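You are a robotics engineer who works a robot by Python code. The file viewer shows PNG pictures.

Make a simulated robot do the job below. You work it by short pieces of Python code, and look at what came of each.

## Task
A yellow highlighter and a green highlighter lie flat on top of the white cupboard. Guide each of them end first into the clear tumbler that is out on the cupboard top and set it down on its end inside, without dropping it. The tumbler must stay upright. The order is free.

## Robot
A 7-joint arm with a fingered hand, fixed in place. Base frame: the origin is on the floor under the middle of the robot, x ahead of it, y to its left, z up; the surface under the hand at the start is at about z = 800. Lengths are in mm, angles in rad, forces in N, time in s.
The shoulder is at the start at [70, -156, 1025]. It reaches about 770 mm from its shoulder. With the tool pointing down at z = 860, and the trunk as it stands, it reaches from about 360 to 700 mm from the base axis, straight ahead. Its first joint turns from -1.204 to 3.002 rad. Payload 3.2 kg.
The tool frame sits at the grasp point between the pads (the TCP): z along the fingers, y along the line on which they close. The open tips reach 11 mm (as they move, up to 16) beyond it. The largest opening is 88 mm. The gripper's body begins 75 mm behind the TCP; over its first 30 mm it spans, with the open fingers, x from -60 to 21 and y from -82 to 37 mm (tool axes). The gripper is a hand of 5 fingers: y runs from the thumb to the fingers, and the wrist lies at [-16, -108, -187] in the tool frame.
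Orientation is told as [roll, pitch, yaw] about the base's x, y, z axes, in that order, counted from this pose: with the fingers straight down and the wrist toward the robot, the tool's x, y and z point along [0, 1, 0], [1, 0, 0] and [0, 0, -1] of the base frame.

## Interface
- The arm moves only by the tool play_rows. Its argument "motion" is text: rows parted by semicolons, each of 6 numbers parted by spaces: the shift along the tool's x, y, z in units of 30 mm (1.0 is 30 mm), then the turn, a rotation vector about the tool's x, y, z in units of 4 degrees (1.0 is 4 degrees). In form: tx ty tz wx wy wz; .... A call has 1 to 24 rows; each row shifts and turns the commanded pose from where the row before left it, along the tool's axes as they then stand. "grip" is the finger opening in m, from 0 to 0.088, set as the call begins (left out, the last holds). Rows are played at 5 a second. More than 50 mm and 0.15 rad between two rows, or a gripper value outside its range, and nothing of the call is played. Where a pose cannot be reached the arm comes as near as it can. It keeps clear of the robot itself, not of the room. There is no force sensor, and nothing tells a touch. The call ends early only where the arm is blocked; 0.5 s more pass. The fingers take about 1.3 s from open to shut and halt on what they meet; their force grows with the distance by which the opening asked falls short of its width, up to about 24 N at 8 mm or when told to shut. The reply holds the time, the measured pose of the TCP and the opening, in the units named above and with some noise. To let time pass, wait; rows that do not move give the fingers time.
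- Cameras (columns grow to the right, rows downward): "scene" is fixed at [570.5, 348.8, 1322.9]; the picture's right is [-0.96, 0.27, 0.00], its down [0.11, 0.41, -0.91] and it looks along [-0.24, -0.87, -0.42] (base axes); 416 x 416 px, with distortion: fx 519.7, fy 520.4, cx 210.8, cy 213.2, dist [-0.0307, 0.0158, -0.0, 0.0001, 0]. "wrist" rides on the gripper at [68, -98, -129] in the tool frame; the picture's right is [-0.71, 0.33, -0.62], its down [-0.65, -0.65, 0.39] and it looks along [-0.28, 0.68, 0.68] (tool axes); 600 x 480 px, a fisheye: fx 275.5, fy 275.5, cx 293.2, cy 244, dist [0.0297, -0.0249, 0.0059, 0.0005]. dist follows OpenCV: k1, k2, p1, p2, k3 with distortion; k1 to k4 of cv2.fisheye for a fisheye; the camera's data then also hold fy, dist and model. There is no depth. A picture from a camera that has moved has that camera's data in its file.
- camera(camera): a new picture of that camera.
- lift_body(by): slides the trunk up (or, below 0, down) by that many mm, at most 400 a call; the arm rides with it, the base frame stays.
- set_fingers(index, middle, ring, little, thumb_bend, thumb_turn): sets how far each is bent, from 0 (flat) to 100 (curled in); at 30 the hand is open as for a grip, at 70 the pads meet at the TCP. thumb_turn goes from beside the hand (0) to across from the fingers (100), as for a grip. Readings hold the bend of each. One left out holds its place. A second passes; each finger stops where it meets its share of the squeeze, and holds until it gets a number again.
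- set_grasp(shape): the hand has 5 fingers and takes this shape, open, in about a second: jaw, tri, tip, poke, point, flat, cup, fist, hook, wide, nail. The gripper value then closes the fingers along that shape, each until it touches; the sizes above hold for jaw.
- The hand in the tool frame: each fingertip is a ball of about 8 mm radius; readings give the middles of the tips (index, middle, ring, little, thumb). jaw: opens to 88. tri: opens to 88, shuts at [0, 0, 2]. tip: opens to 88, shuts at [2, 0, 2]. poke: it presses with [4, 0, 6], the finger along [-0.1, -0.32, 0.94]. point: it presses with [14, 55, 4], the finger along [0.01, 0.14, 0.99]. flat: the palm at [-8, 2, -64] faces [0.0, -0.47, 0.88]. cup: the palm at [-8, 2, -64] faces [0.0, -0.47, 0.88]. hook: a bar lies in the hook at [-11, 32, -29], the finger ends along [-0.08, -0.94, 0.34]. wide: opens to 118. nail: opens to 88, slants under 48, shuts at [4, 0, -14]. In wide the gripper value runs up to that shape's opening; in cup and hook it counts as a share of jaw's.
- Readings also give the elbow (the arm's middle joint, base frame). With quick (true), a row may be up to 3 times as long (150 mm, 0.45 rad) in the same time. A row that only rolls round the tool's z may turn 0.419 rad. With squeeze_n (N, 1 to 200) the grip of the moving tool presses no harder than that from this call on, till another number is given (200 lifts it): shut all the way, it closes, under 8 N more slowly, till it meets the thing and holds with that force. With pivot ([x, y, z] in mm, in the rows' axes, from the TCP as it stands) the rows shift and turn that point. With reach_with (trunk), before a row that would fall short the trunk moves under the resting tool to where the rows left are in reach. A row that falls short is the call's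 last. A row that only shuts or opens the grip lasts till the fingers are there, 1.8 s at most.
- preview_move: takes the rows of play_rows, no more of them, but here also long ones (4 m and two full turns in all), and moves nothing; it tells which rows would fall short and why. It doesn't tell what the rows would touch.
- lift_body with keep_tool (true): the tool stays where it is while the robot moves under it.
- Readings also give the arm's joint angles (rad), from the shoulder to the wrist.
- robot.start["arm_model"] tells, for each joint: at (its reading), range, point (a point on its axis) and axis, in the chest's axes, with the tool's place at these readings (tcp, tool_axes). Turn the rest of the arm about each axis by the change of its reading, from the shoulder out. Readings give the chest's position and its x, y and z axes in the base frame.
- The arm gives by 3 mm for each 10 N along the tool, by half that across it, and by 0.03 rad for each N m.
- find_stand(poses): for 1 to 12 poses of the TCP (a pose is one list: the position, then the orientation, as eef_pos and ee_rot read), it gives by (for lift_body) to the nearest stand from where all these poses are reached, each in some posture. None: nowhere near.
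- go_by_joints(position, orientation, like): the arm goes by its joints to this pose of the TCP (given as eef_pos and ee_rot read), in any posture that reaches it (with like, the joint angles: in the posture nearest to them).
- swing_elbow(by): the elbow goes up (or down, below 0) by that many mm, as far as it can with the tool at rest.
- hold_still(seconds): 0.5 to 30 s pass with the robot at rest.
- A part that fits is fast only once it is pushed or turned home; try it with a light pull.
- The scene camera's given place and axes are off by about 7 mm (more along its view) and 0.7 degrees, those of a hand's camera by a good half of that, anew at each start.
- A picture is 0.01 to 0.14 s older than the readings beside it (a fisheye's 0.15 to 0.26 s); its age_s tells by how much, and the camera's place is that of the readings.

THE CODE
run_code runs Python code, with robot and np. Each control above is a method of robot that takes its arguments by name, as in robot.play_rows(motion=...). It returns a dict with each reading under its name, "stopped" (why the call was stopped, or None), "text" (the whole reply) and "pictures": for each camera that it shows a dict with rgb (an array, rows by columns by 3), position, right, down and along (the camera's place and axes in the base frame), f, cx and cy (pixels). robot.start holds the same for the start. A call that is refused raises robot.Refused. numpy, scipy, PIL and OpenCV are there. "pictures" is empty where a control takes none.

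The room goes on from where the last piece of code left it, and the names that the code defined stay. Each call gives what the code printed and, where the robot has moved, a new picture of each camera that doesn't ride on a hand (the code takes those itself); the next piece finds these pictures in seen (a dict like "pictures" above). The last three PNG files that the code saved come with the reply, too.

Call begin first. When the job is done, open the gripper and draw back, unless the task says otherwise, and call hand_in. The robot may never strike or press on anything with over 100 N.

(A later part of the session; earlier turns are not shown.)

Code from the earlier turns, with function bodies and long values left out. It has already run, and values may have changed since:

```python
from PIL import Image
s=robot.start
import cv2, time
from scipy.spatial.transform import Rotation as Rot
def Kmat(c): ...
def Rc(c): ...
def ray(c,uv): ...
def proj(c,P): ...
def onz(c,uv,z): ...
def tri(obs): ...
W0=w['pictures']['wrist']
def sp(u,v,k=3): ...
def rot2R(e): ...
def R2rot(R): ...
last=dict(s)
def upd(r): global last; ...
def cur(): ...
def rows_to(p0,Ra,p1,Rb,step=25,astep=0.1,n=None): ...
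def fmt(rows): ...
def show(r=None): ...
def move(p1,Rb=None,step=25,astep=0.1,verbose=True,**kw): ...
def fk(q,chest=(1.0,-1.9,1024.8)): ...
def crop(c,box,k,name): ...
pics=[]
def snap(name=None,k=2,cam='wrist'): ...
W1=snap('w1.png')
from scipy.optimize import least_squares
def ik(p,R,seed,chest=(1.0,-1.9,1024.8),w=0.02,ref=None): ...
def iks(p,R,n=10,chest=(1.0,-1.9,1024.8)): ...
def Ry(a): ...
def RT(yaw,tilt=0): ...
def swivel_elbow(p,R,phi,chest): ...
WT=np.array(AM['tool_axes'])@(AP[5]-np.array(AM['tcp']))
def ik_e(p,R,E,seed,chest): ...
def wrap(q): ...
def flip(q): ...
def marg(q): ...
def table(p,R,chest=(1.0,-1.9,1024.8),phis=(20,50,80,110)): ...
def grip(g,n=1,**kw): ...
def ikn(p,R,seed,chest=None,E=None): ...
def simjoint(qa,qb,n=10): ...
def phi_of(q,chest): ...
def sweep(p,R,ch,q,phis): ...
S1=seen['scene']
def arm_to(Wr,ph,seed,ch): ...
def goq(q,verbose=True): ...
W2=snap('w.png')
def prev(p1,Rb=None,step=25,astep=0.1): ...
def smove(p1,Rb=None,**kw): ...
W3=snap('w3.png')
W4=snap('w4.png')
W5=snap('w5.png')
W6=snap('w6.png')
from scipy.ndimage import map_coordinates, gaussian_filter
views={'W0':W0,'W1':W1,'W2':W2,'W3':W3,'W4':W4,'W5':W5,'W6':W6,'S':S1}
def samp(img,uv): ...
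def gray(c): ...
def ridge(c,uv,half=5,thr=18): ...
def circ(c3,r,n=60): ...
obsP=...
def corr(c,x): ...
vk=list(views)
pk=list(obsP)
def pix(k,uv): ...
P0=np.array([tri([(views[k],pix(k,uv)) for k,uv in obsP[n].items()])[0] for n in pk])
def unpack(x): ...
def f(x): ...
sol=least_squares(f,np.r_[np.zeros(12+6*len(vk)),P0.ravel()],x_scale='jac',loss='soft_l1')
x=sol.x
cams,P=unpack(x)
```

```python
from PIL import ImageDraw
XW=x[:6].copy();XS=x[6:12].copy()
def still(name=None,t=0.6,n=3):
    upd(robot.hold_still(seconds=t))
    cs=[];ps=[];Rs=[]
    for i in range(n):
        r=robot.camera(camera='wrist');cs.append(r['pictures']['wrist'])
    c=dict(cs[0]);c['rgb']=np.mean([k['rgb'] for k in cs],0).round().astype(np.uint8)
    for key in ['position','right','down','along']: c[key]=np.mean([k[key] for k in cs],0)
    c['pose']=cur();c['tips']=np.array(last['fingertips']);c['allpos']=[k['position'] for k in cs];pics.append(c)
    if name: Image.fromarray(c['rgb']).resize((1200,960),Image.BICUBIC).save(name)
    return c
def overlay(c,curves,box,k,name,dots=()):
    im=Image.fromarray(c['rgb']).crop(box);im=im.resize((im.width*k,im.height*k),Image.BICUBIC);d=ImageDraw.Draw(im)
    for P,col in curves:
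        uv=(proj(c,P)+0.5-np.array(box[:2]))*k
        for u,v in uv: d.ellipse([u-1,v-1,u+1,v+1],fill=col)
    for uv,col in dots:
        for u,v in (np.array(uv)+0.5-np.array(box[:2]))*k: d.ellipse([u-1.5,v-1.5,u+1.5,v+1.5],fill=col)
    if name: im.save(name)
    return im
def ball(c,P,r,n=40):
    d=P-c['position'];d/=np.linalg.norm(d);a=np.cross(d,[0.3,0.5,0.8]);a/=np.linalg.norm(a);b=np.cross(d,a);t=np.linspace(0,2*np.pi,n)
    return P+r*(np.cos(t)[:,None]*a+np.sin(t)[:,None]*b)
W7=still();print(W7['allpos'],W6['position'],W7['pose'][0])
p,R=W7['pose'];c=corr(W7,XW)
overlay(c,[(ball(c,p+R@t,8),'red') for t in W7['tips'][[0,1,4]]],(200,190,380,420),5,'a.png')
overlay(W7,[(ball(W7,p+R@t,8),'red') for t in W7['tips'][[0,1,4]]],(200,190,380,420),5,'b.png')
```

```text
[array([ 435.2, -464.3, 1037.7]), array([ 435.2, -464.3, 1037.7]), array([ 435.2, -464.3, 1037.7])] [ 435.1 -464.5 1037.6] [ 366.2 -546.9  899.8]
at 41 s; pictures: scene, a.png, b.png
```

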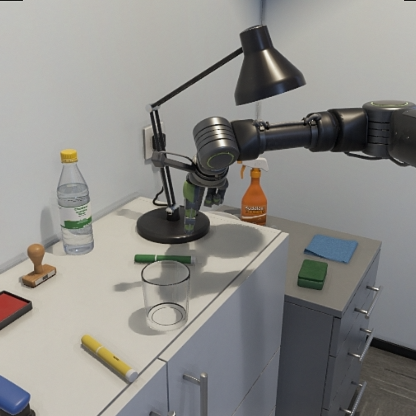

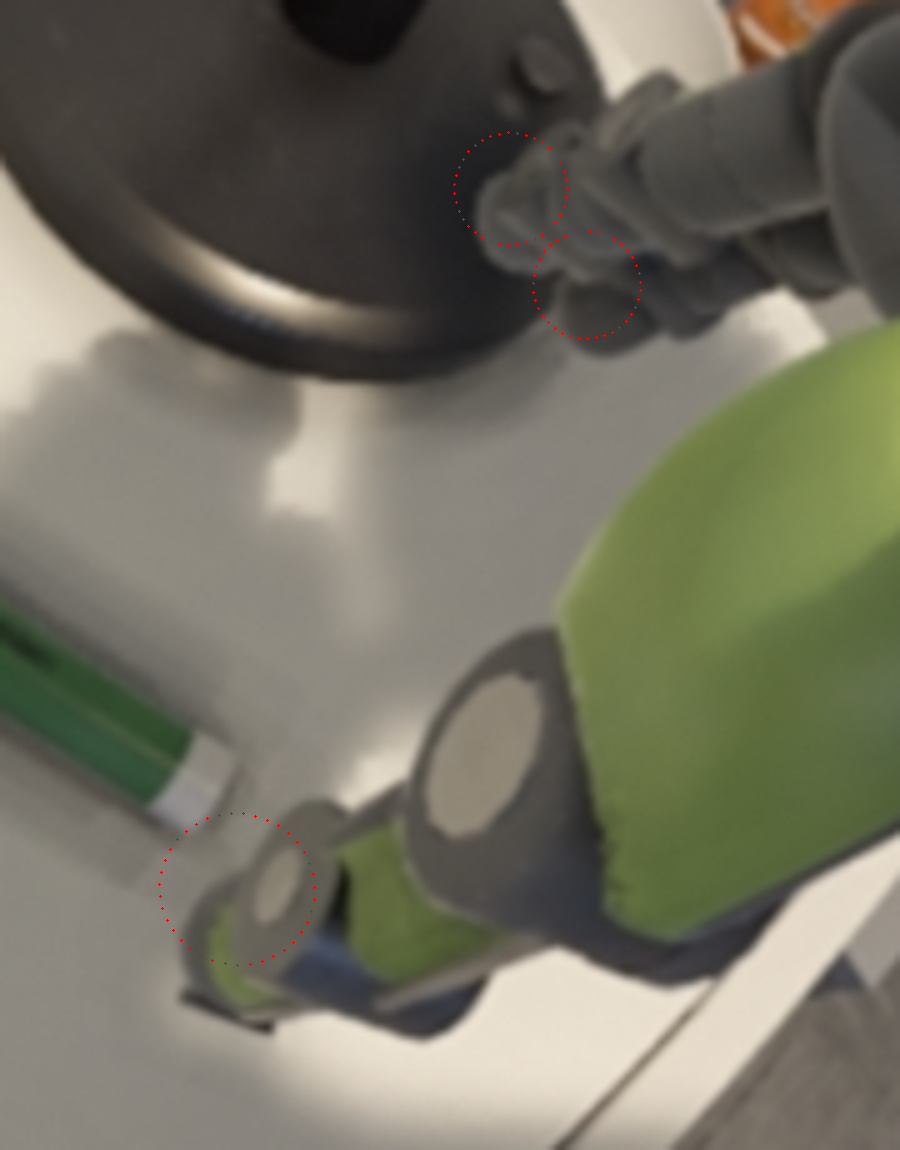

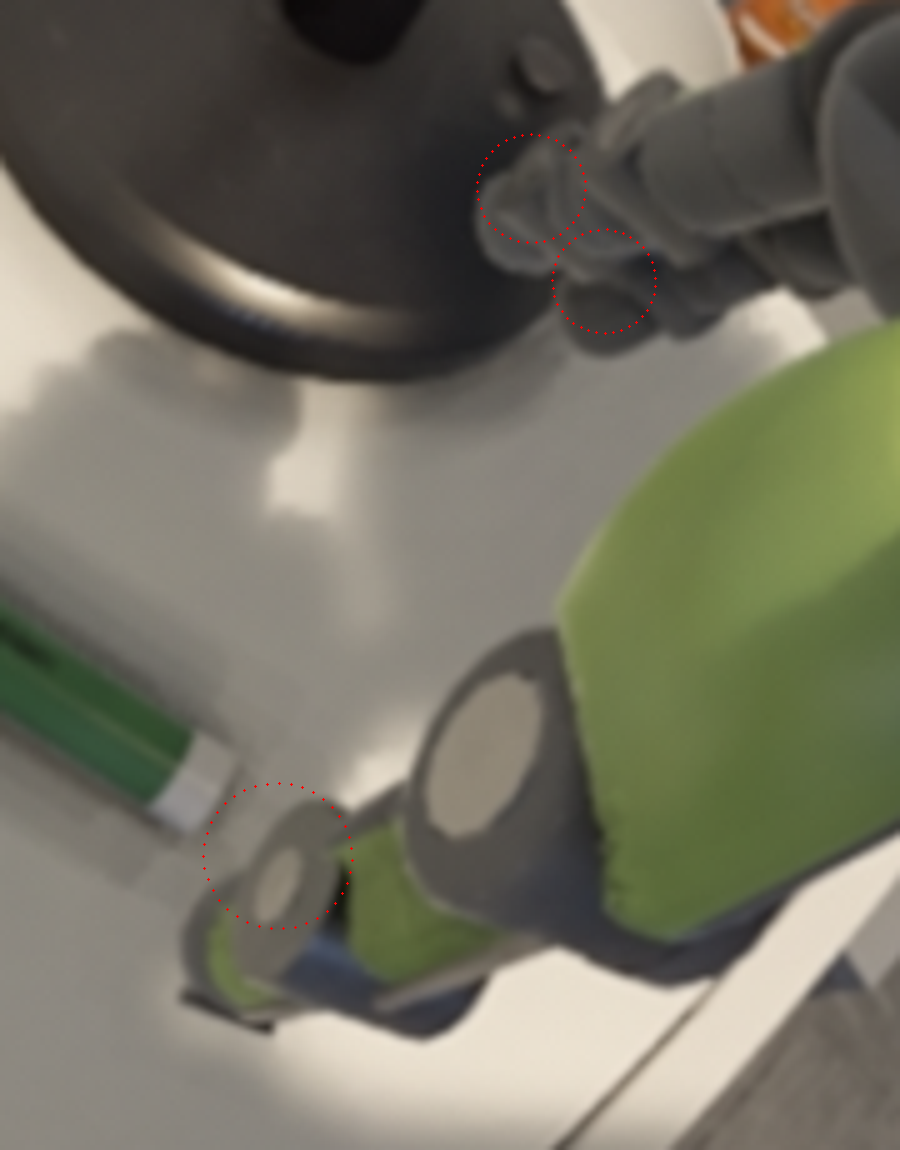

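```python
def frame_of(c):
    # tool pose implied by the reported camera pose and the nominal mount
    R=Rc(c)@RCT.T; return np.array(c['position'])-R@PCT,R
RCT=Rot.from_matrix([v['pose'][1].T@Rc(v) for k,v in views.items() if k!='S']).mean().as_matrix();PCT=np.array([68,-98,-129.])
camT=dict(W7);camT['position']=PCT;camT['right'],camT['down'],camT['along']=RCT.T
tipobs=[(np.array([9.6,50.4,-1.2]),(530,220)),(np.array([-9.5,52.2,2.7]),(605,302)),(np.array([0.2,-52.5,2.2]),(255,947))]
tipobs=[(P_,np.array([200,190])+np.array(sp(*uv,5))) for P_,uv in tipobs]
views['W6']=W7
# rim points
rimpts={}
for k in ['W0','W1','W2','W3','W4','W5','S']:
    rimpts[k]=ridge(views[k],proj(cams[k],circ([449,-363.1,891.1],37.5)),half=3,thr=12);print(k,len(rimpts[k]))
def chroma(c,col):
    a=c['rgb'].astype(float)
    return (a[...,0]+a[...,1])/2-a[...,2] if col=='y' else a[...,1]-(a[...,0]+a[...,2])/2
def edges(c,cc,A,B,r,col,ts,half=4):
    g=gaussian_filter(chroma(c,col),0.4);out=[];u=(B-A)/np.linalg.norm(B-A)
    for t in ts:
        P=A+(B-A)*t;n=np.cross(u,P-cc['position']);n/=np.linalg.norm(n);m=proj(cc,P)[0]
        for sg in (1,-1):
            e=proj(cc,P+sg*r*n)[0];d=e-m;L=np.linalg.norm(d);d/=L
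            if not(8<e[0]<g.shape[1]-8 and 8<e[1]<g.shape[0]-8): continue
            ss=np.arange(0,L+half+1,0.2);v=samp(g,m+ss[:,None]*d)
            dv=-np.gradient(v,0.2);dv[ss<L-half]=0;i=dv.argmax()
            if dv[i]>4 and v[0]>v[-1]+12:
                w_=np.clip(dv-0.4*dv[i],0,None)*(abs(ss-ss[i])<2);out.append(m+d*(ss@w_/w_.sum()))
    return np.array(out).reshape(-1,2)
YA=onz(cams['W4'],sp(150,470,2),808);YB=onz(cams['W4'],sp(349,455,2),808)
GA=onz(cams['W6'],sp(485,699,2),808);GB=onz(cams['W6'],sp(246,528,2),808)
print(YA,YB,GA,GB)
ts=np.r_[np.linspace(0.12,0.6,10),np.linspace(0.73,0.92,5)]
ye={k:edges(views[k],cams[k],YA,YB,8,'y',ts) for k in ['W0','W1','W2','W3','W4','S']}
ge={k:edges(views[k],cams[k],GA,GB,8,'g',ts if k!='W4' else ts[:8]) for k in ['W0','W4','W6']}
print({k:len(v) for k,v in ye.items()},{k:len(v) for k,v in ge.items()})
overlay(cams['W4'],[],(60,200,250,400),6,'a.png',[(ye['W4'],'blue'),(rimpts['W4'],'red')])
overlay(cams['W6'],[],(110,245,260,370),8,'b.png',[(ge['W6'],'red')])
overlay(cams['W3'],[],(135,260,275,480),5,'c.png',[(ye['W3'],'blue'),(rimpts['W3'],'red')])
```

```text
W0 60
W1 60
W2 59
W3 37
W4 47
W5 60
S 47
[ 526.201 -228.95   808.   ] [ 589.681 -337.442  808.   ] [ 357.11  -530.149  808.   ] [ 477.229 -568.392  808.   ]
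{'W0': 30, 'W1': 30, 'W2': 30, 'W3': 30, 'W4': 30, 'S': 30} {'W0': 30, 'W4': 16, 'W6': 30}
at 41 s; pictures: a.png, b.png, c.png
```

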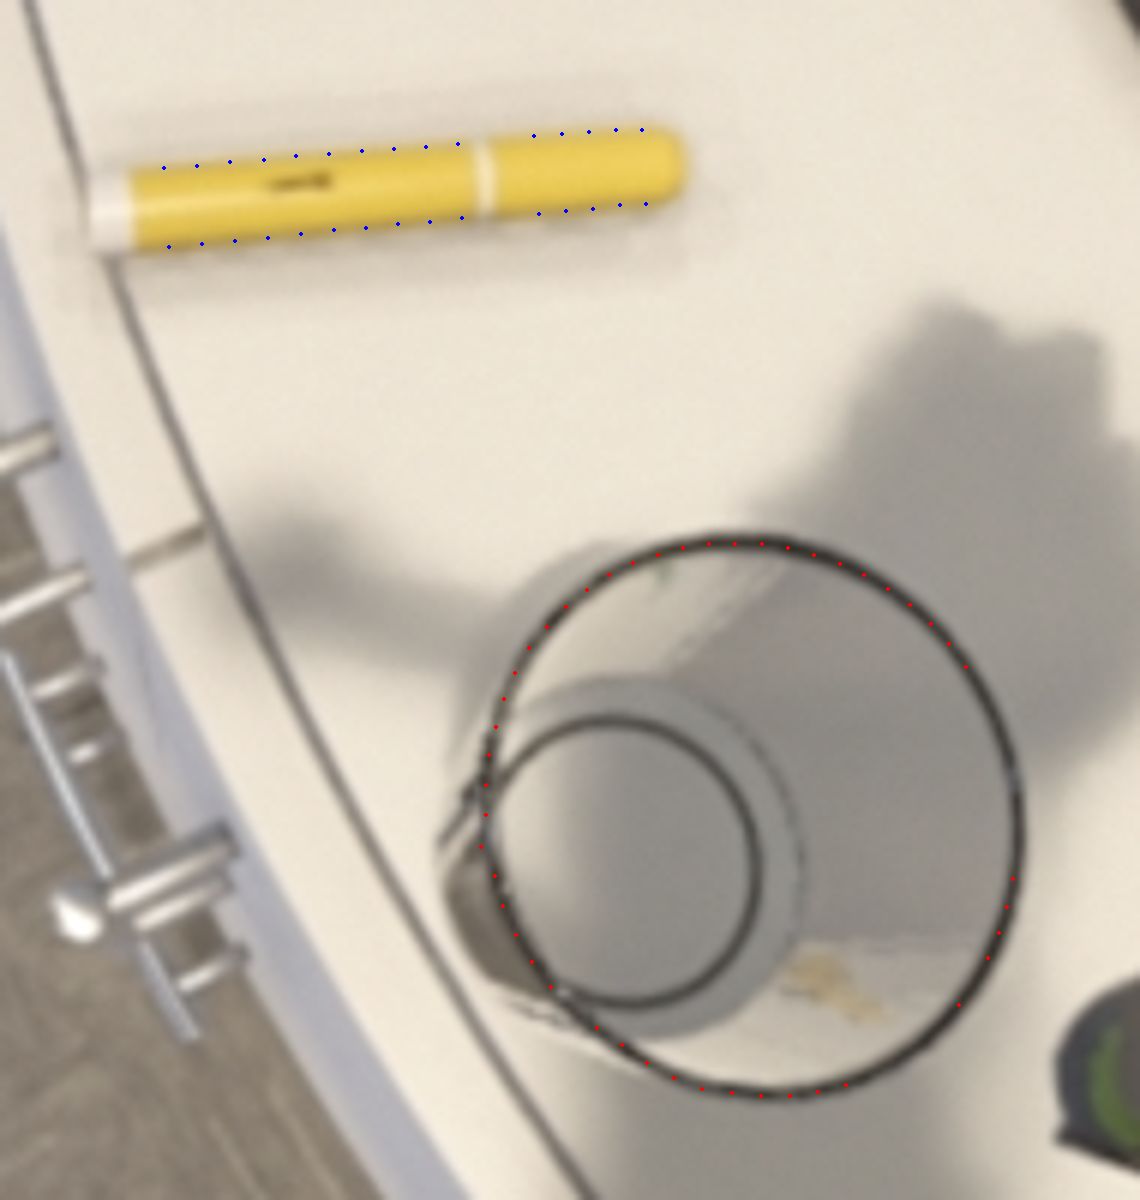

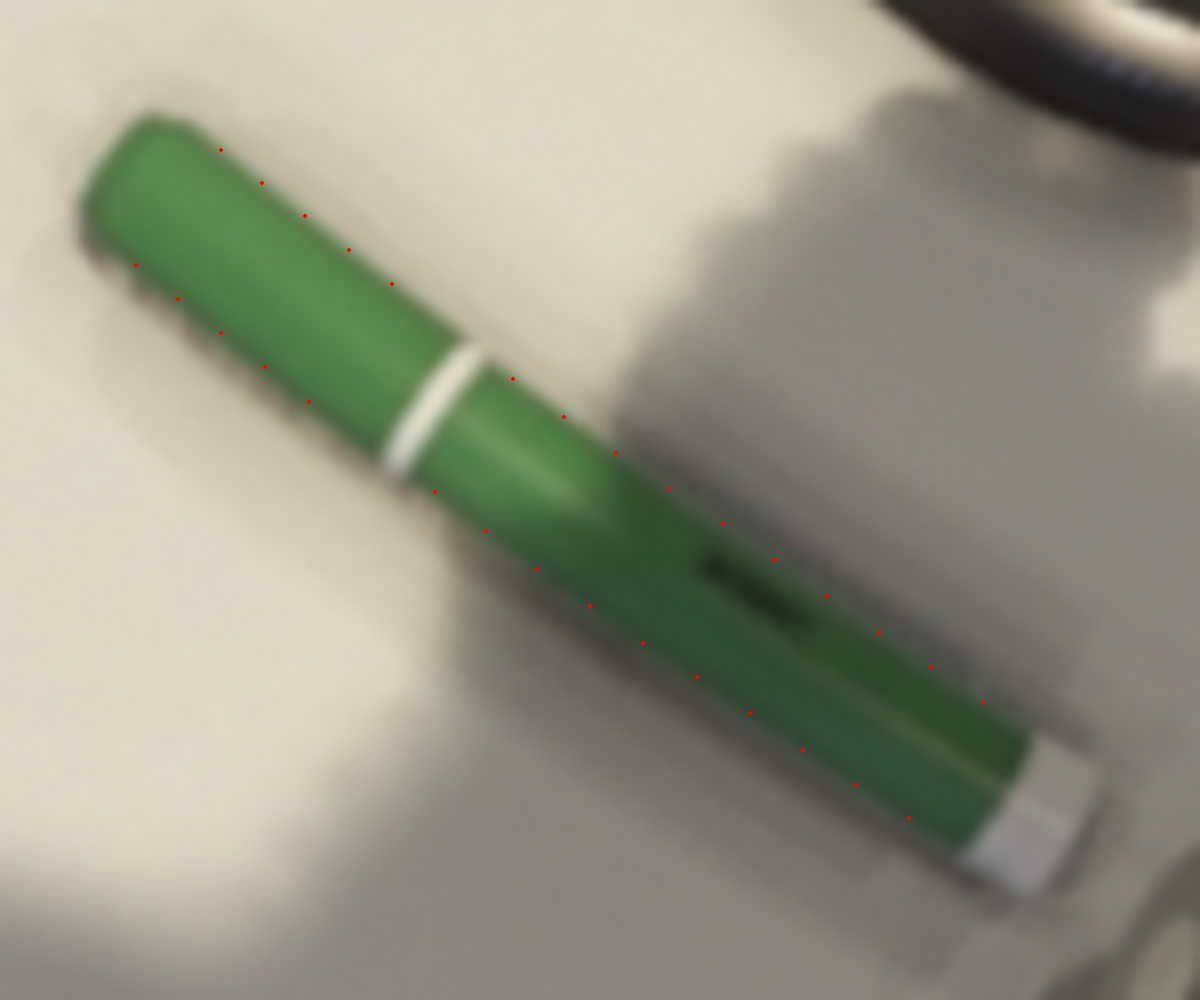

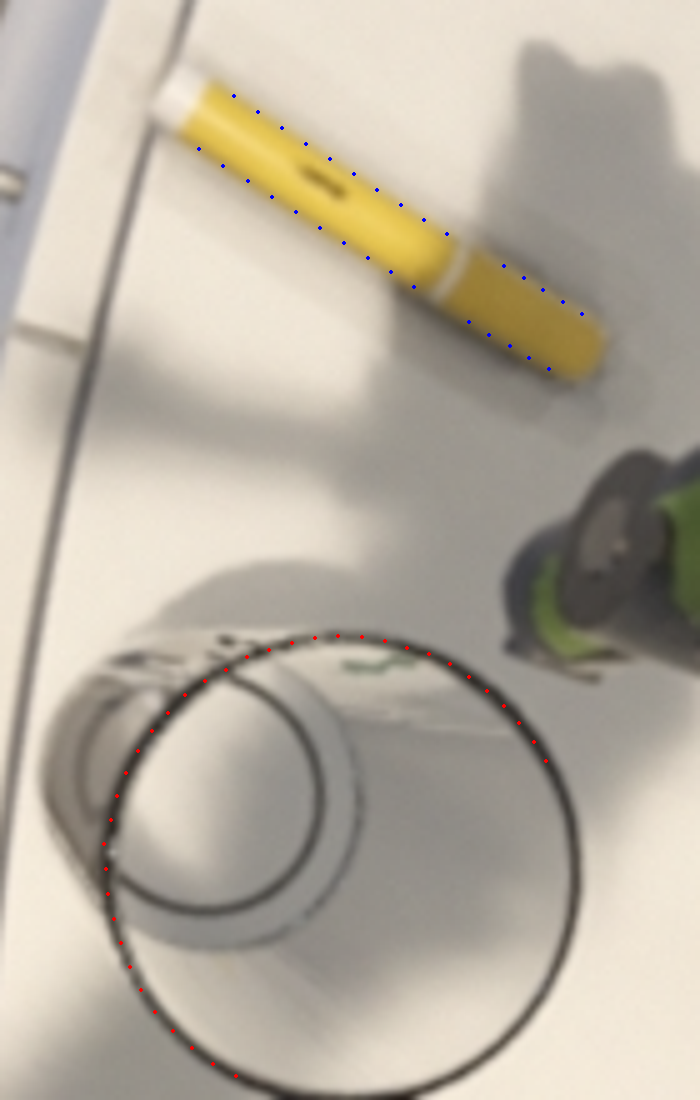

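```python
for k in ['W0','W1','W2','W3','W4','W5','S']:
    rimpts[k]=ridge(views[k],proj(cams[k],circ([449,-363.1,891.1],39)),half=3,thr=12)
obsP.pop('rim',None);obsP.pop('yb',None);obsP.pop('gb',None);pk=list(obsP)
def rays(c,uv):
    uv=np.atleast_2d(uv);x=(uv[:,0]-c['cx'])/c['f'];y=(uv[:,1]-c['cy'])/c['fy']
    if c['model']=='fisheye':
        td=np.hypot(x,y);k=c['dist'];t=td.copy()
        for i in range(8): t=td/(1+k[0]*t**2+k[1]*t**4+k[2]*t**6+k[3]*t**8)
        d=np.c_[x/td*np.sin(t),y/td*np.sin(t),np.cos(t)]
    else:
        n=cv2.undistortPoints(uv.reshape(-1,1,2).astype(float),Kmat(c),np.array(c['dist'],float)).reshape(-1,2);d=np.c_[n,np.ones(len(n))];d/=np.linalg.norm(d,axis=1)[:,None]
    return d@Rc(c).T
def res_circ(c,uv,g):
    d=rays(c,uv);o=c['position'];t=(g[2]-o[2])/d[:,2];Q=o+d*t[:,None];v=Q[:,:2]-g[:2];n=v/np.linalg.norm(v,axis=1)[:,None]
    Pn=np.c_[g[:2]+n*g[3],np.full(len(n),g[2])];T=np.c_[-n[:,1],n[:,0],0*t];m=np.cross(T,d);m/=np.linalg.norm(m,axis=1)[:,None]
    return np.sum((Pn-o)*m,1)/t*c['f']
def res_cyl(c,uv,A,u,r):
    d=rays(c,uv);o=c['position'];m=np.cross(u,d);m/=np.linalg.norm(m,axis=1)[:,None]
    return (np.abs(m@(A-o))-r)/np.linalg.norm(A-o)*c['f']
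YM=(YA+YB)/2;GM=(GA+GB)/2
def line(M,g):
    u=np.array([np.cos(g[0]),np.sin(g[0]),0]);n=np.array([-u[1],u[0],0]);A=M+n*g[1];A[2]=g[2];return A,u,g[3]
P0=np.array([tri([(cams[k],pix(k,uv)) for k,uv in obsP[n].items()])[0] for n in pk])
nv=12+6*len(vk)
def f(x):
    cams,P=unpack(x[:-12]);g=x[-12:];r=[]
    for j,n in enumerate(pk):
        for k,uv in obsP[n].items(): r+=list((proj(cams[k],P[j])[0]-pix(k,uv))/0.7)
    for k,uv in rimpts.items(): r+=list(res_circ(cams[k],uv,g[:4])/1.0)
    for k,uv in ye.items(): r+=list(res_cyl(cams[k],uv,*line(YM,g[4:8]))/1.0)
    for k,uv in ge.items(): r+=list(res_cyl(cams[k],uv,*line(GM,g[8:12]))/1.0)
    ct=corr(camT,x[:6])
    for P_,uv in tipobs: r+=list((proj(ct,P_)[0]-uv)/1.2)
    r+=list(x[:3]/4)+list(x[3:6]/0.006)+list(x[6:9]/6)+list(x[9:12]/0.01)
    for i,k in enumerate(vk):
        m=30 if k=='W5' else 1
        r+=list(x[12+6*i:15+6*i]/1.0/m)+list(x[15+6*i:18+6*i]/0.003/m)
    return np.array(r)
g0=np.r_[449,-363,891,39,np.arctan2(*(YB-YA)[1::-1]),0,808,8,np.arctan2(*(GB-GA)[1::-1]),0,808,8]
sol=least_squares(f,np.r_[x[:nv],P0.ravel(),g0],x_scale='jac',loss='soft_l1',max_nfev=25)
x2=sol.x;cams,P=unpack(x2[:-12]);g=x2[-12:];print('wrist',x2[:6],'scene',x2[6:12]);print(x2[12:nv].reshape(-1,6))
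print(dict(zip(pk,P.round(1))));print('rim',g[:4],'y',line(YM,g[4:8]),np.degrees(g[4]),'g',line(GM,g[8:]),np.degrees(g[8]))
print([ (proj(corr(camT,x2[:6]),P_)[0]-uv) for P_,uv in tipobs], np.sqrt(np.mean(sol.fun**2)))
```

```text
wrist [ 2.251 -4.087 10.797 -0.01   0.001 -0.002] scene [-0.267 -3.133 -1.028  0.004 -0.001 -0.004]
[[ 0.217 -0.212 -0.099  0.     0.002 -0.   ]
 [-0.008 -0.1    0.323 -0.001  0.    -0.001]
 [ 0.279  0.786 -0.351 -0.001 -0.    -0.001]
 [-0.041  0.208 -0.256  0.002  0.001  0.002]
 [-0.657 -0.631 -0.642 -0.001 -0.002  0.001]
 [-0.014  0.755 -4.07   0.02  -0.014 -0.038]
 [-0.407  0.236  0.531 -0.001 -0.001 -0.   ]
 [ 0.     0.    -0.     0.    -0.    -0.   ]]
{'gap': array([ 483.3, -272. ,  799. ]), 'st': array([ 660. , -547.1,  861.4]), 'btn': array([739.1, -55.8, 820.1]), 'lampsw': array([ 313.8, -721.5,  819.1]), 'lampel': array([ 407.9, -740.2, 1071.5]), 'red1': array([ 755.5, -381.4,  803.2]), 'red2': array([ 675.1, -450.3,  812.9]), 'handle': array([ 474.7, -201.9,  760.2]), 'handle2': array([ 410.5, -265.6,  752.9])}
rim [ 450.225 -362.755  891.832   38.654] y (array([ 557.371, -283.536,  810.665]), array([ 0.511, -0.86 ,  0.   ]), np.float64(7.409182791903526)) -59.26143957986141 g (array([ 416.854, -550.271,  808.366]), array([ 0.954, -0.301,  0.   ]), np.float64(7.386562172951428)) -17.50296510527928
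[array([-0.252, -0.152]), array([-0.027,  1.146]), array([ 0.861, -1.399])] 0.40232482050623897
at 41 s; pictures: none, as the robot has not moved
```

```python
XW=x2[:6].copy();XS=x2[6:12].copy();RIM=g[:4].copy();YL=line(YM,g[4:8]);GL=line(GM,g[8:])
def along(c,uv,L):
    o,d=ray(c,uv);A,u,r=L;M=np.c_[u,-d];t=np.linalg.lstsq(M,o-A,rcond=None)[0];return t[0]
def cp(box,k,uv): return np.array(box[:2])+np.array(sp(*uv,k))
print('Y W4',[along(cams['W4'],cp((60,200),6,uv),YL) for uv in [(91,175),(96,253),(130,171),(135,250),(482,143),(487,216),(686,164)]])
print('Y W3',[along(cams['W3'],cp((135,260),5,uv),YL) for uv in [(180,62),(150,115),(466,245),(436,300),(600,358)]])
print('G W6',[along(cams['W6'],cp((110,245),8,uv),GL) for uv in [(1098,770),(1030,895),(1035,737),(963,855),(475,348),(392,470),(112,155)]])
# rings on the floor
dark={};faint={}
for k in ['W3','W4','W5']:
    dark[k]=ridge(views[k],proj(cams[k],circ([*RIM[:2],806],27)),half=3,thr=12)
fa={'W4':[cp((60,200),6,uv) for uv in [(620,675),(700,693),(760,745),(795,815),(804,880),(790,950),(745,1010),(680,1038),(560,685)]],
    'W3':[cp((135,260),5,uv) for uv in [(325,700),(352,750),(362,810),(345,880),(300,927),(230,949),(170,942)]]}
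sol=least_squares(lambda g_:np.concatenate([res_circ(cams[k],np.array(v),np.r_[RIM[:2],g_]) for k,v in fa.items()]),[808,32]);print('faint',sol.x,sol.fun)
sol=least_squares(lambda g_:np.concatenate([res_circ(cams[k],np.array(v),np.r_[RIM[:2],g_]) for k,v in dark.items()]),[808,27],loss='soft_l1');print('dark',sol.x,np.abs(sol.fun).mean())
overlay(cams['S'],[(circ(RIM[:3],RIM[3]),'red'),(circ([*RIM[:2],800],34),'blue'),(circ([*RIM[:2],810],32),'green')],(130,250,205,340),12,'a.png')
overlay(cams['W5'],[(circ(RIM[:3],RIM[3]),'red'),(circ([*RIM[:2],800],34),'blue'),(circ([*RIM[:2],810],32),'green')],(70,295,190,420),8,'b.png')
overlay(cams['W0'],[(circ(RIM[:3],RIM[3]),'red'),(circ([*RIM[:2],800],34),'blue'),(circ([*RIM[:2],810],32),'green')],(135,215,205,290),13,'c.png')
```

```text
Y W4 [np.float64(-62.32383800430372), np.float64(-62.48537580479622), np.float64(-54.59316089309197), np.float64(-54.76025330442521), np.float64(16.500432383900243), np.float64(16.50735595031601), np.float64(60.343933787434324)]
Y W3 [np.float64(-62.61662117691036), np.float64(-61.82989000776404), np.float64(16.398769198257952), np.float64(17.043770969997723), np.float64(60.814015101063966)]
G W6 [np.float64(-60.37132292696305), np.float64(-61.25079751999619), np.float64(-52.68520126863091), np.float64(-52.863456657349666), np.float64(18.937717668445753), np.float64(18.76263193373662), np.float64(63.05394655808101)]
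faint [813.022  33.162] [ 0.043  0.459  0.025 -0.355 -0.235  0.278  0.533 -0.078  0.018 -0.236 -0.555 -0.339  0.415  0.401 -0.071 -0.286]
dark [804.247  26.271] 0.46449177009775033
at 41 s; pictures: a.png, b.png, c.png
```

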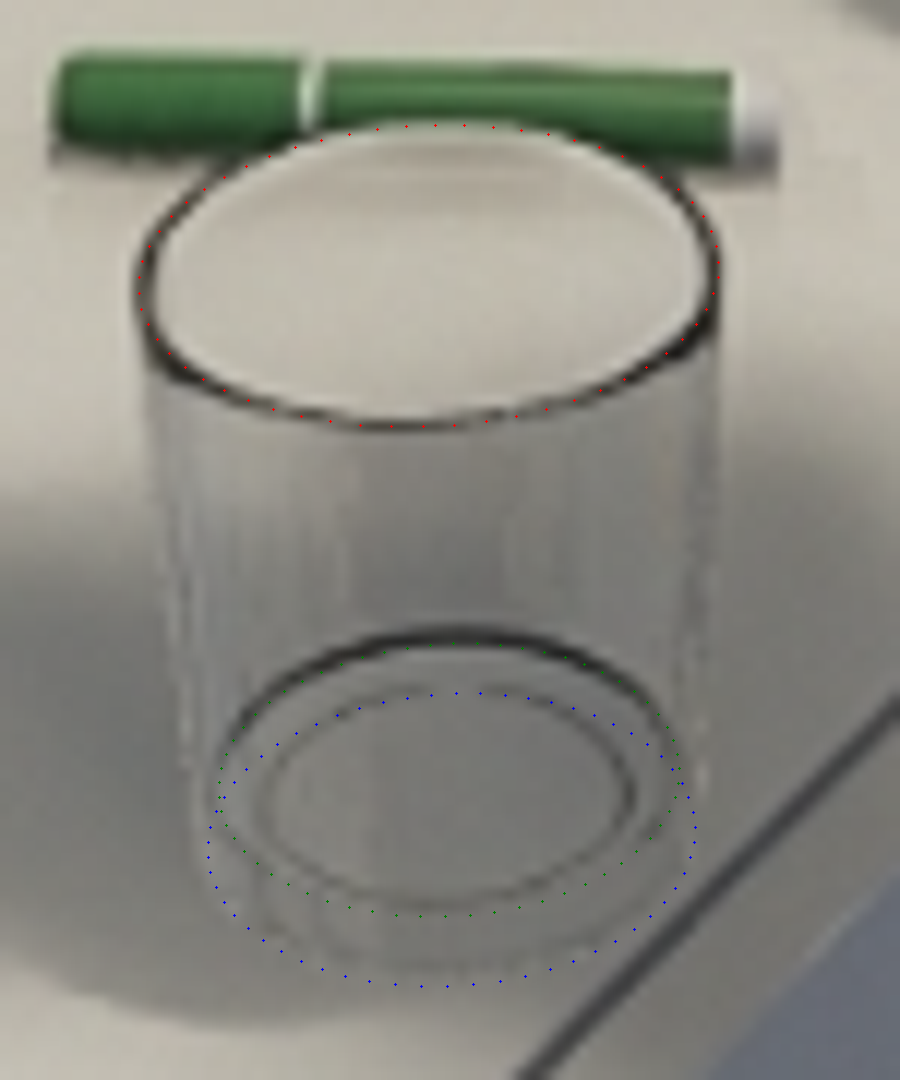

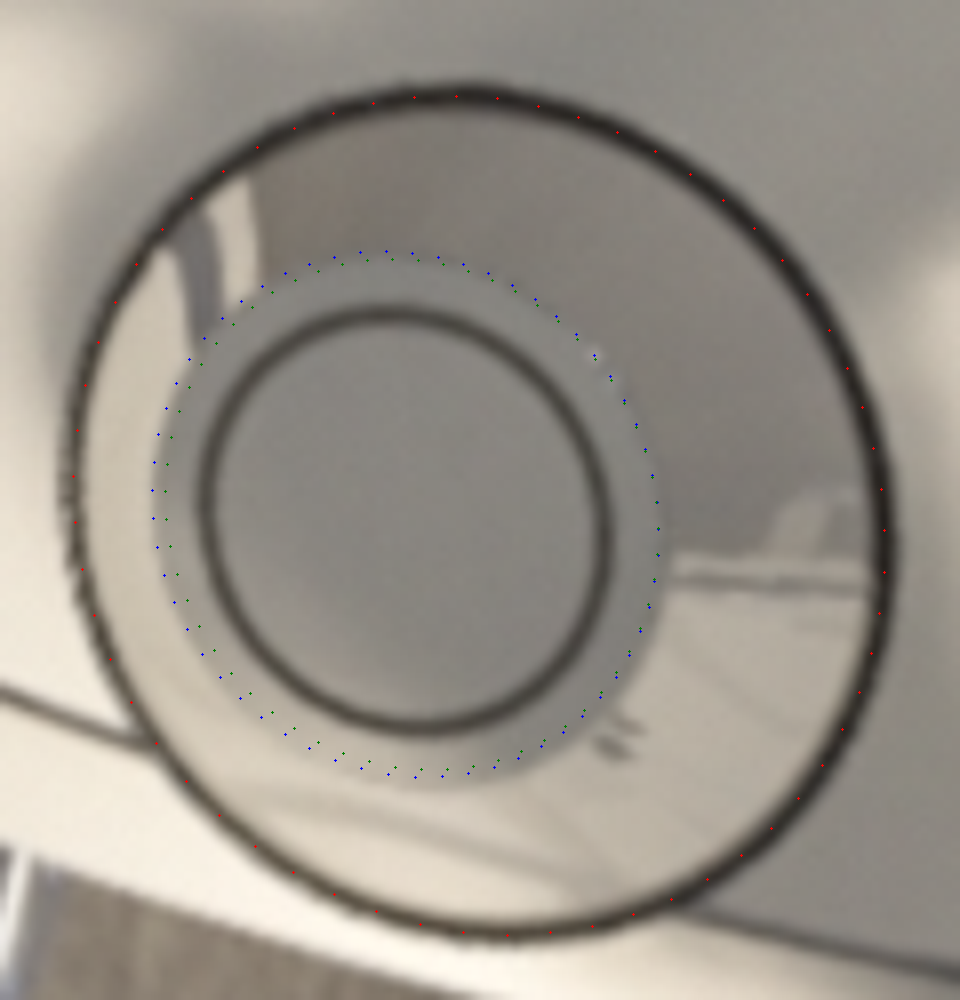

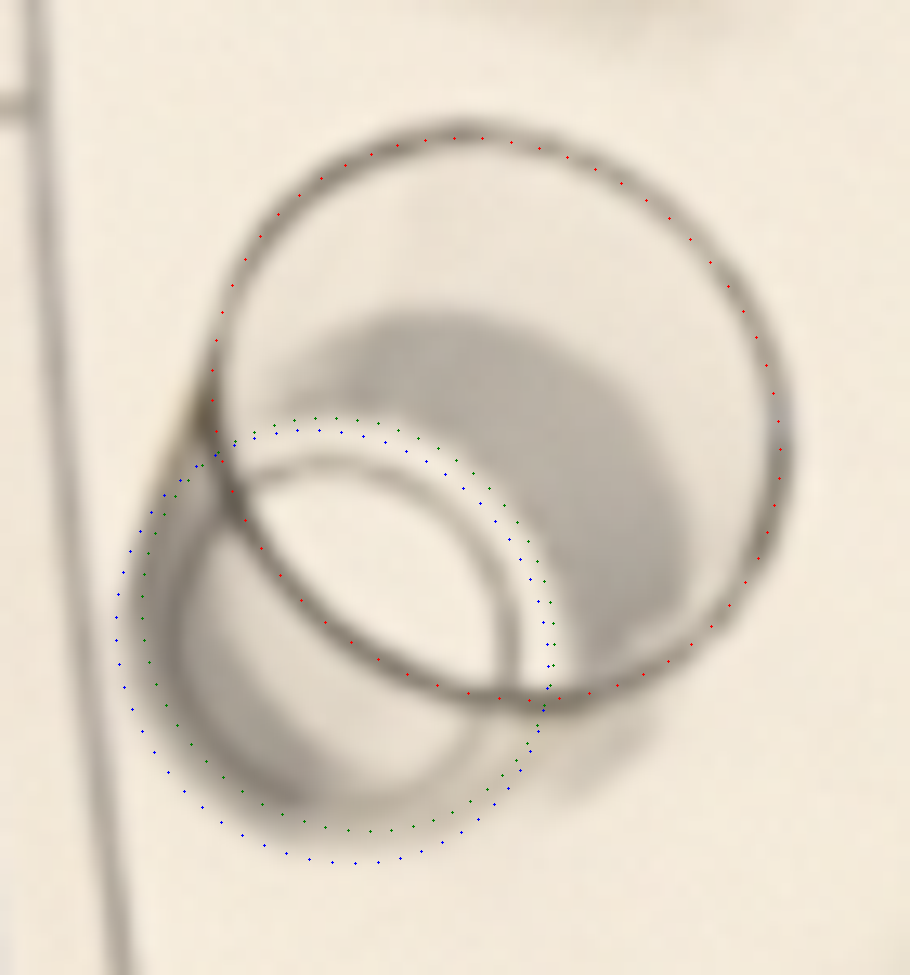

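```python
def best(p,R,ch,phis=(150,130,110,95,80,65)):
    q=np.array([2.6,0.7,0.0,1.6,-1.8,-1.0,0.6]);out=[]
    for ph in phis:
        E=swivel_elbow(p,R,np.radians(ph),ch);q,e=ik_e(np.array(p,float),R,E,q,ch);qq=wrap(q)
        if qq[5]>0: qq=flip(qq)
        out.append((marg(qq)-10*e,ph,qq,fk(q,ch)[2][3]))
    out.sort(key=lambda a:-a[0]);m,ph,q,E=out[0]
    print('   best m %.2f ph %d'%(m,ph),q.round(2),'elb',E.round(),'wr',(np.array(p)+R@WT).round(),[(o[1],round(float(o[0]),2)) for o in out[1:3]]);return q
for chz in (1115,):
    ch=(1,-2,chz)
    for yaw in (-70,-50,-30,0,30,50,70):
        az=np.radians(yaw+90);p=np.r_[RIM[:2]+38*np.array([np.cos(az),np.sin(az)]),917]
        print('put',yaw);best(p,RT(yaw,-48),ch)
    print('green');best((370,-535,810),RT(-107.5,20),ch);best((370,-535,810),RT(-107.5,30),ch)
    print('yellow');best((582,-325,810),RT(31,10),ch);best((582,-325,810),RT(31,15),(1,-2,1030))
```

```text
put -70
   best m 0.29 ph 150 [ 1.98  0.37  0.41  1.06 -1.39 -1.72  1.26] elb [ 297. -235. 1186.] wr [ 569. -205. 1054.] [(130, 0.13), (110, -0.02)]
put -50
   best m 0.49 ph 150 [ 2.21  0.41  0.34  1.51 -1.56 -1.51  1.31] elb [ 273. -247. 1232.] wr [ 508. -174. 1054.] [(130, 0.28), (110, 0.08)]
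put -30
   best m 0.56 ph 150 [ 2.4   0.47  0.26  1.87 -1.81 -1.33  1.33] elb [ 242. -261. 1264.] wr [ 440. -165. 1054.] [(130, 0.44), (110, 0.22)]
put 0
   best m 0.22 ph 110 [ 2.57  1.25  0.29  2.3  -2.59 -1.41  0.88] elb [ 140. -389. 1174.] wr [ 342. -197. 1054.] [(150, 0.22), (130, 0.22)]
put 30
   best m 0.05 ph 65 [-0.78  0.91 -2.47  2.46 -2.68 -0.99 -0.3 ] elb [ -11. -363. 1001.] wr [ 274. -273. 1054.] [(80, 0.03), (150, -0.22)]
put 50
   best m 0.15 ph 65 [-0.89  0.77 -2.25  2.36 -2.03 -0.78 -1.06] elb [ -45. -345. 1000.] wr [ 254. -339. 1054.] [(80, -0.06), (95, -0.49)]
put 70
   best m 0.30 ph 65 [-0.85  0.8  -2.17  2.13 -1.42 -0.94 -1.76] elb [ -36. -351. 1001.] wr [ 257. -407. 1054.] [(80, -0.03), (95, -0.44)]
green
   best m 0.19 ph 150 [ 2.71  0.98 -0.49  1.82 -2.11 -0.8   2.81] elb [ 147. -370. 1221.] wr [ 327. -408.  980.] [(95, 0.05), (80, -0.04)]
   best m 0.02 ph 80 [-0.84  1.04 -2.54  1.91 -2.82 -1.27  2.27] elb [   3. -379. 1024.] wr [ 300. -400.  964.] [(95, -0.03), (65, -0.08)]
yellow
   best m 0.74 ph 150 [ 1.75  0.74  0.39  0.77  0.2  -0.88 -1.3 ] elb [ 263. -316. 1124.] wr [ 515. -422.  991.] [(130, 0.74), (110, 0.74)]
   best m 0.72 ph 150 [ 1.95  0.73  0.29  0.76  0.19 -1.08 -1.16] elb [ 258. -316. 1075.] wr [ 523. -435.  986.] [(130, 0.72), (110, 0.72)]
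at 41 s; pictures: none, as the robot has not moved
```

```python
smove([400,-490,990],RT(-80,5),verbose=False)
r=upd(robot.set_grasp(shape='tip'))
smove([500,-370,1000],RT(-10,0),verbose=False)
grip(0.04,3)
YAW_Y=np.degrees(np.arctan2(YL[1][1],YL[1][0]))+90;print(YAW_Y)
PY=YL[0]+YL[1]*47.5;print(PY)
smove([PY[0],PY[1],940],RT(YAW_Y,10))
Y1=still('w.png')
```

```text
30.73856042013859
[ 581.649 -324.362  810.665]
t 52.2 pos [579.7, -323.7, 937.7] rot [0.182, 0.002, 0.538] gap 38.0 stopped None 
 q [1.751, 1.054, 1.302, 0.96, -0.881, -1.134, -0.724] elbow [215.1, -357.6, 1130.4] chest [1.1, -1.3, 1110.8] 
 bend [52.0, 93.0, 95.0, 96.0, 54.0, 100.0] tips [[-0.4, 27.5, 1.9], [-9.7, -1.6, -39.8], [-28.0, -4.2, -46.7], [-41.8, -6.6, -53.8], [0.3, -28.2, 3.5]]
at 53 s; pictures: scene, w.png
```

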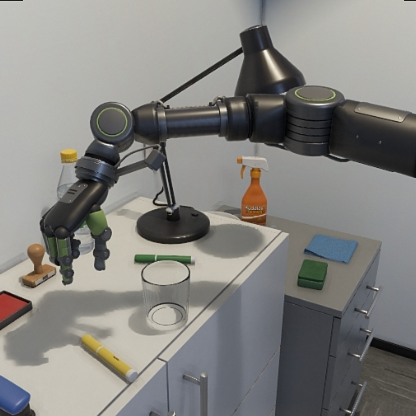

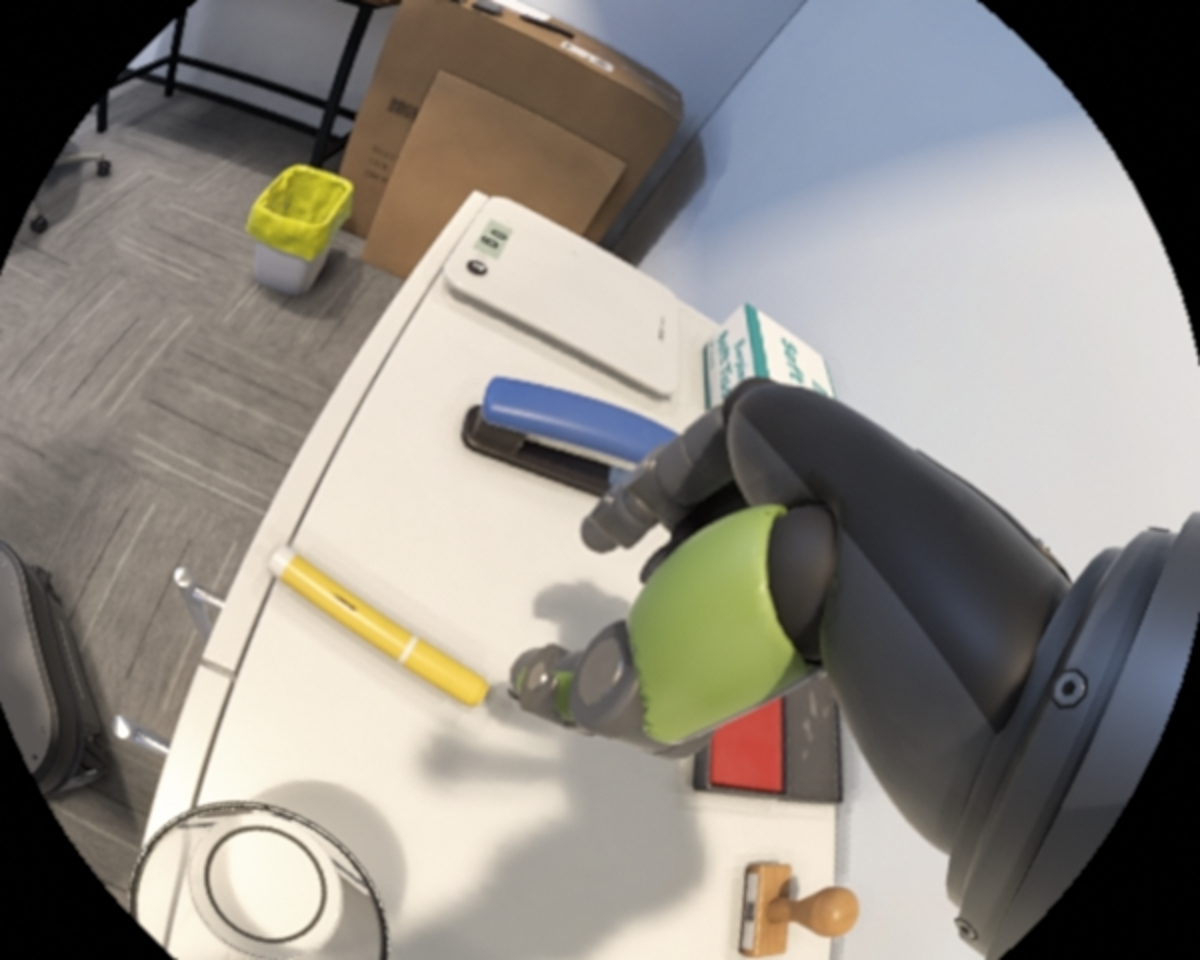

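```python
print(frame_of(Y1)[0],Y1['pose'][0])
smove([PY[0],PY[1],850],RT(YAW_Y,10),step=15)
Y2=still('w.png');print(frame_of(Y2)[0],Y2['pose'][0],fk(last['joint angles'],last['chest position'])[0])
def cylpts(c,L,t0,t1,n=25):
    A,u,r=L;out=[]
    for t in np.linspace(t0,t1,n):
        P=A+u*t;nn=np.cross(u,P-c['position']);nn/=np.linalg.norm(nn);out+=[P+r*nn,P-r*nn]
    a=np.cross(u,[0.1,0.2,1]);a/=np.linalg.norm(a);b=np.cross(u,a)
    for t in (t0,t1):
        for w_ in np.linspace(0,6.28,24): out.append(A+u*t+r*(a*np.cos(w_)+b*np.sin(w_)))
    return np.array(out)
c=corr(Y2,XW);p,R=frame_of(Y2)
overlay(c,[(cylpts(c,YL,-62.4,60.5),'blue')]+[(ball(c,p+R@t,8),'red') for t in Y2['tips'][[0,4]]],(100,200,340,400),5,'a.png')
```

```text
[ 580.104 -322.853  937.719] [ 580.1 -323.5  937.3]
t 54.9 pos [582.4, -326.4, 851.8] rot [0.17, 0.003, 0.539] gap 38.0 stopped None 
 q [1.59, 1.014, 1.26, 0.904, -0.768, -0.988, -0.866] elbow [223.4, -354.0, 1098.9] chest [1.5, -2.6, 1102.4] 
 bend [52.0, 93.0, 95.0, 96.0, 54.0, 100.0] tips [[-0.4, 27.5, 1.9], [-9.7, -1.6, -39.8], [-28.0, -4.2, -46.7], [-41.8, -6.6, -53.8], [0.3, -28.2, 3.5]]
[ 580.897 -325.504  851.201] [ 582.3 -326.6  851.9] [ 582.898 -325.2    853.968]
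at 56 s; pictures: scene, w.png, a.png
```

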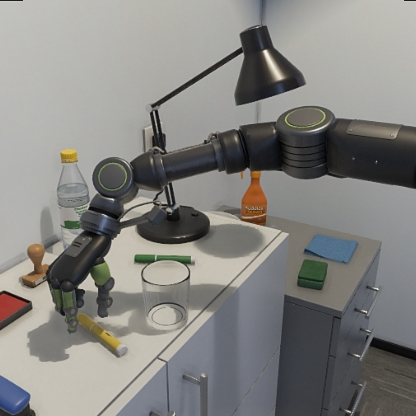

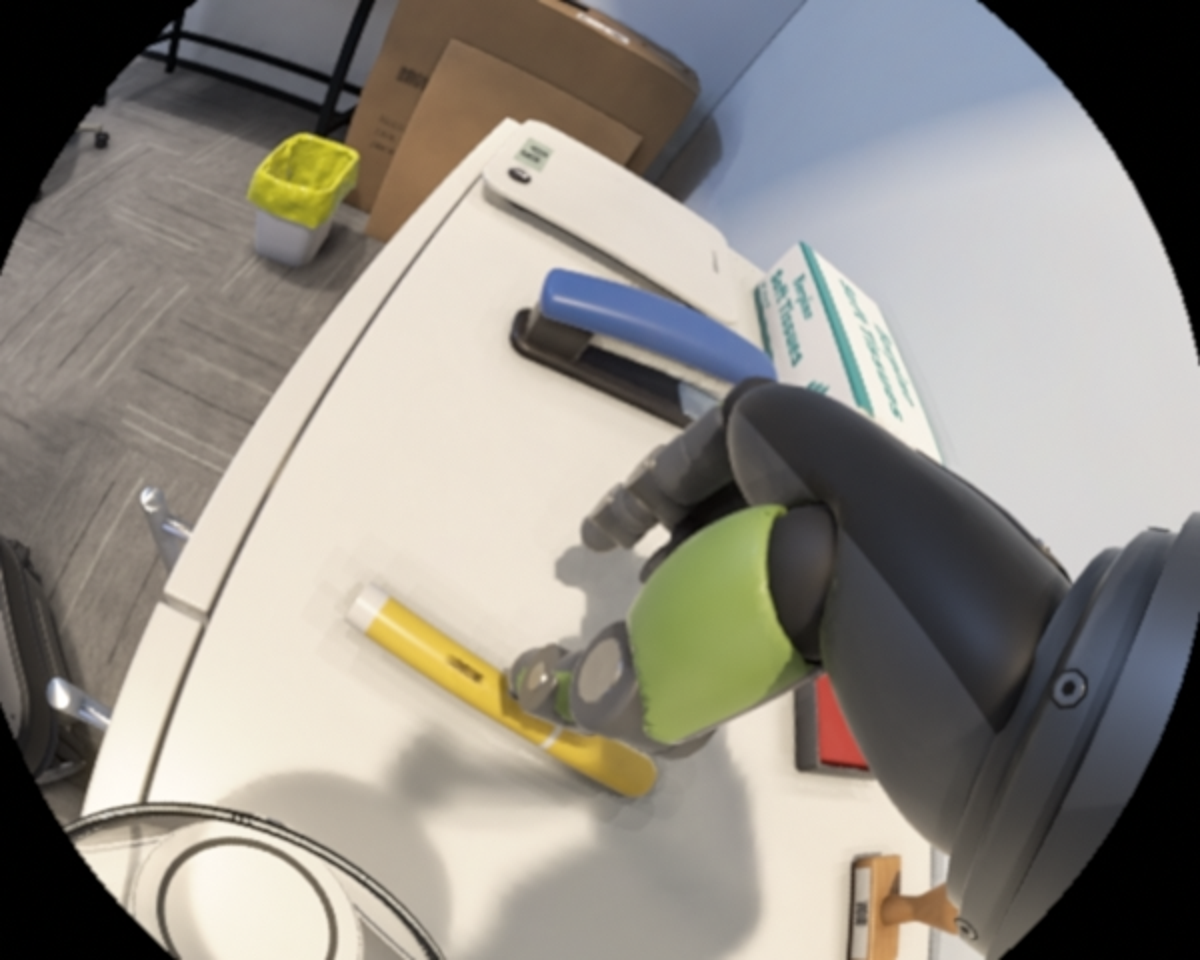

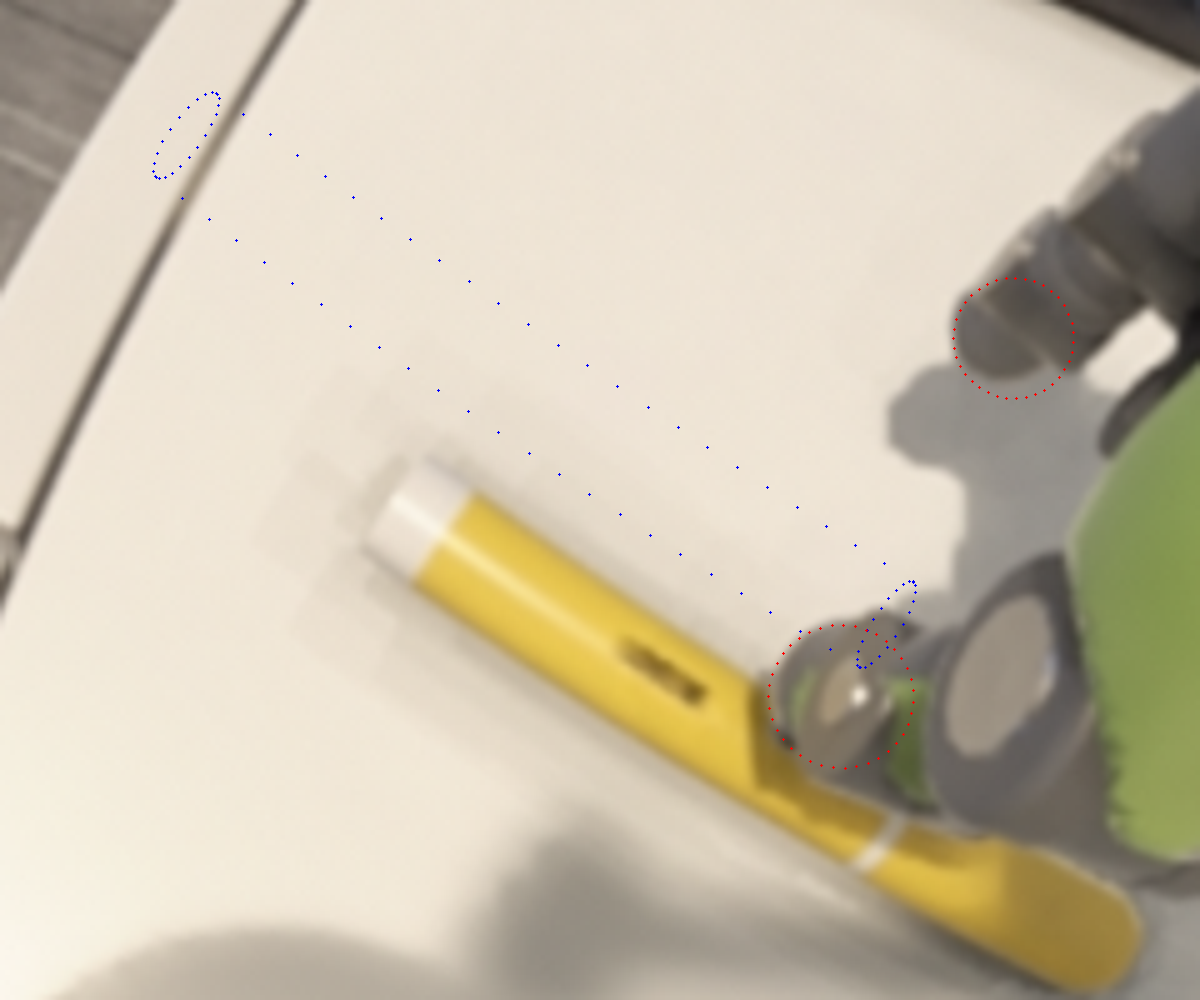

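```python
Y3=still('w.png',t=1.5)
sc=robot.camera(camera='scene')['pictures']['scene']
d=np.abs(Y3['rgb'].astype(int)-Y2['rgb'].astype(int)).max(2);print((d>25).sum())
Image.fromarray(np.hstack([S1['rgb'][140:416,0:240],sc['rgb'][140:416,0:240]])).resize((1440,828),Image.BICUBIC).save('a.png')
c=corr(Y3,XW);cs=corr(sc,XS)
print(onz(c,cp((100,200),5,(392,503)),809),onz(c,cp((100,200),5,(1125,965)),809))
print(tri([(c,cp((100,200),5,(392,503))),(cs,(122,351))]))
```

```text
83
[ 532.332 -290.005  809.   ] [ 592.961 -399.215  809.   ]
(array([ 533.064, -289.921,  808.266]), array([0.525, 0.525]))
at 57 s; pictures: scene, w.png, a.png
```

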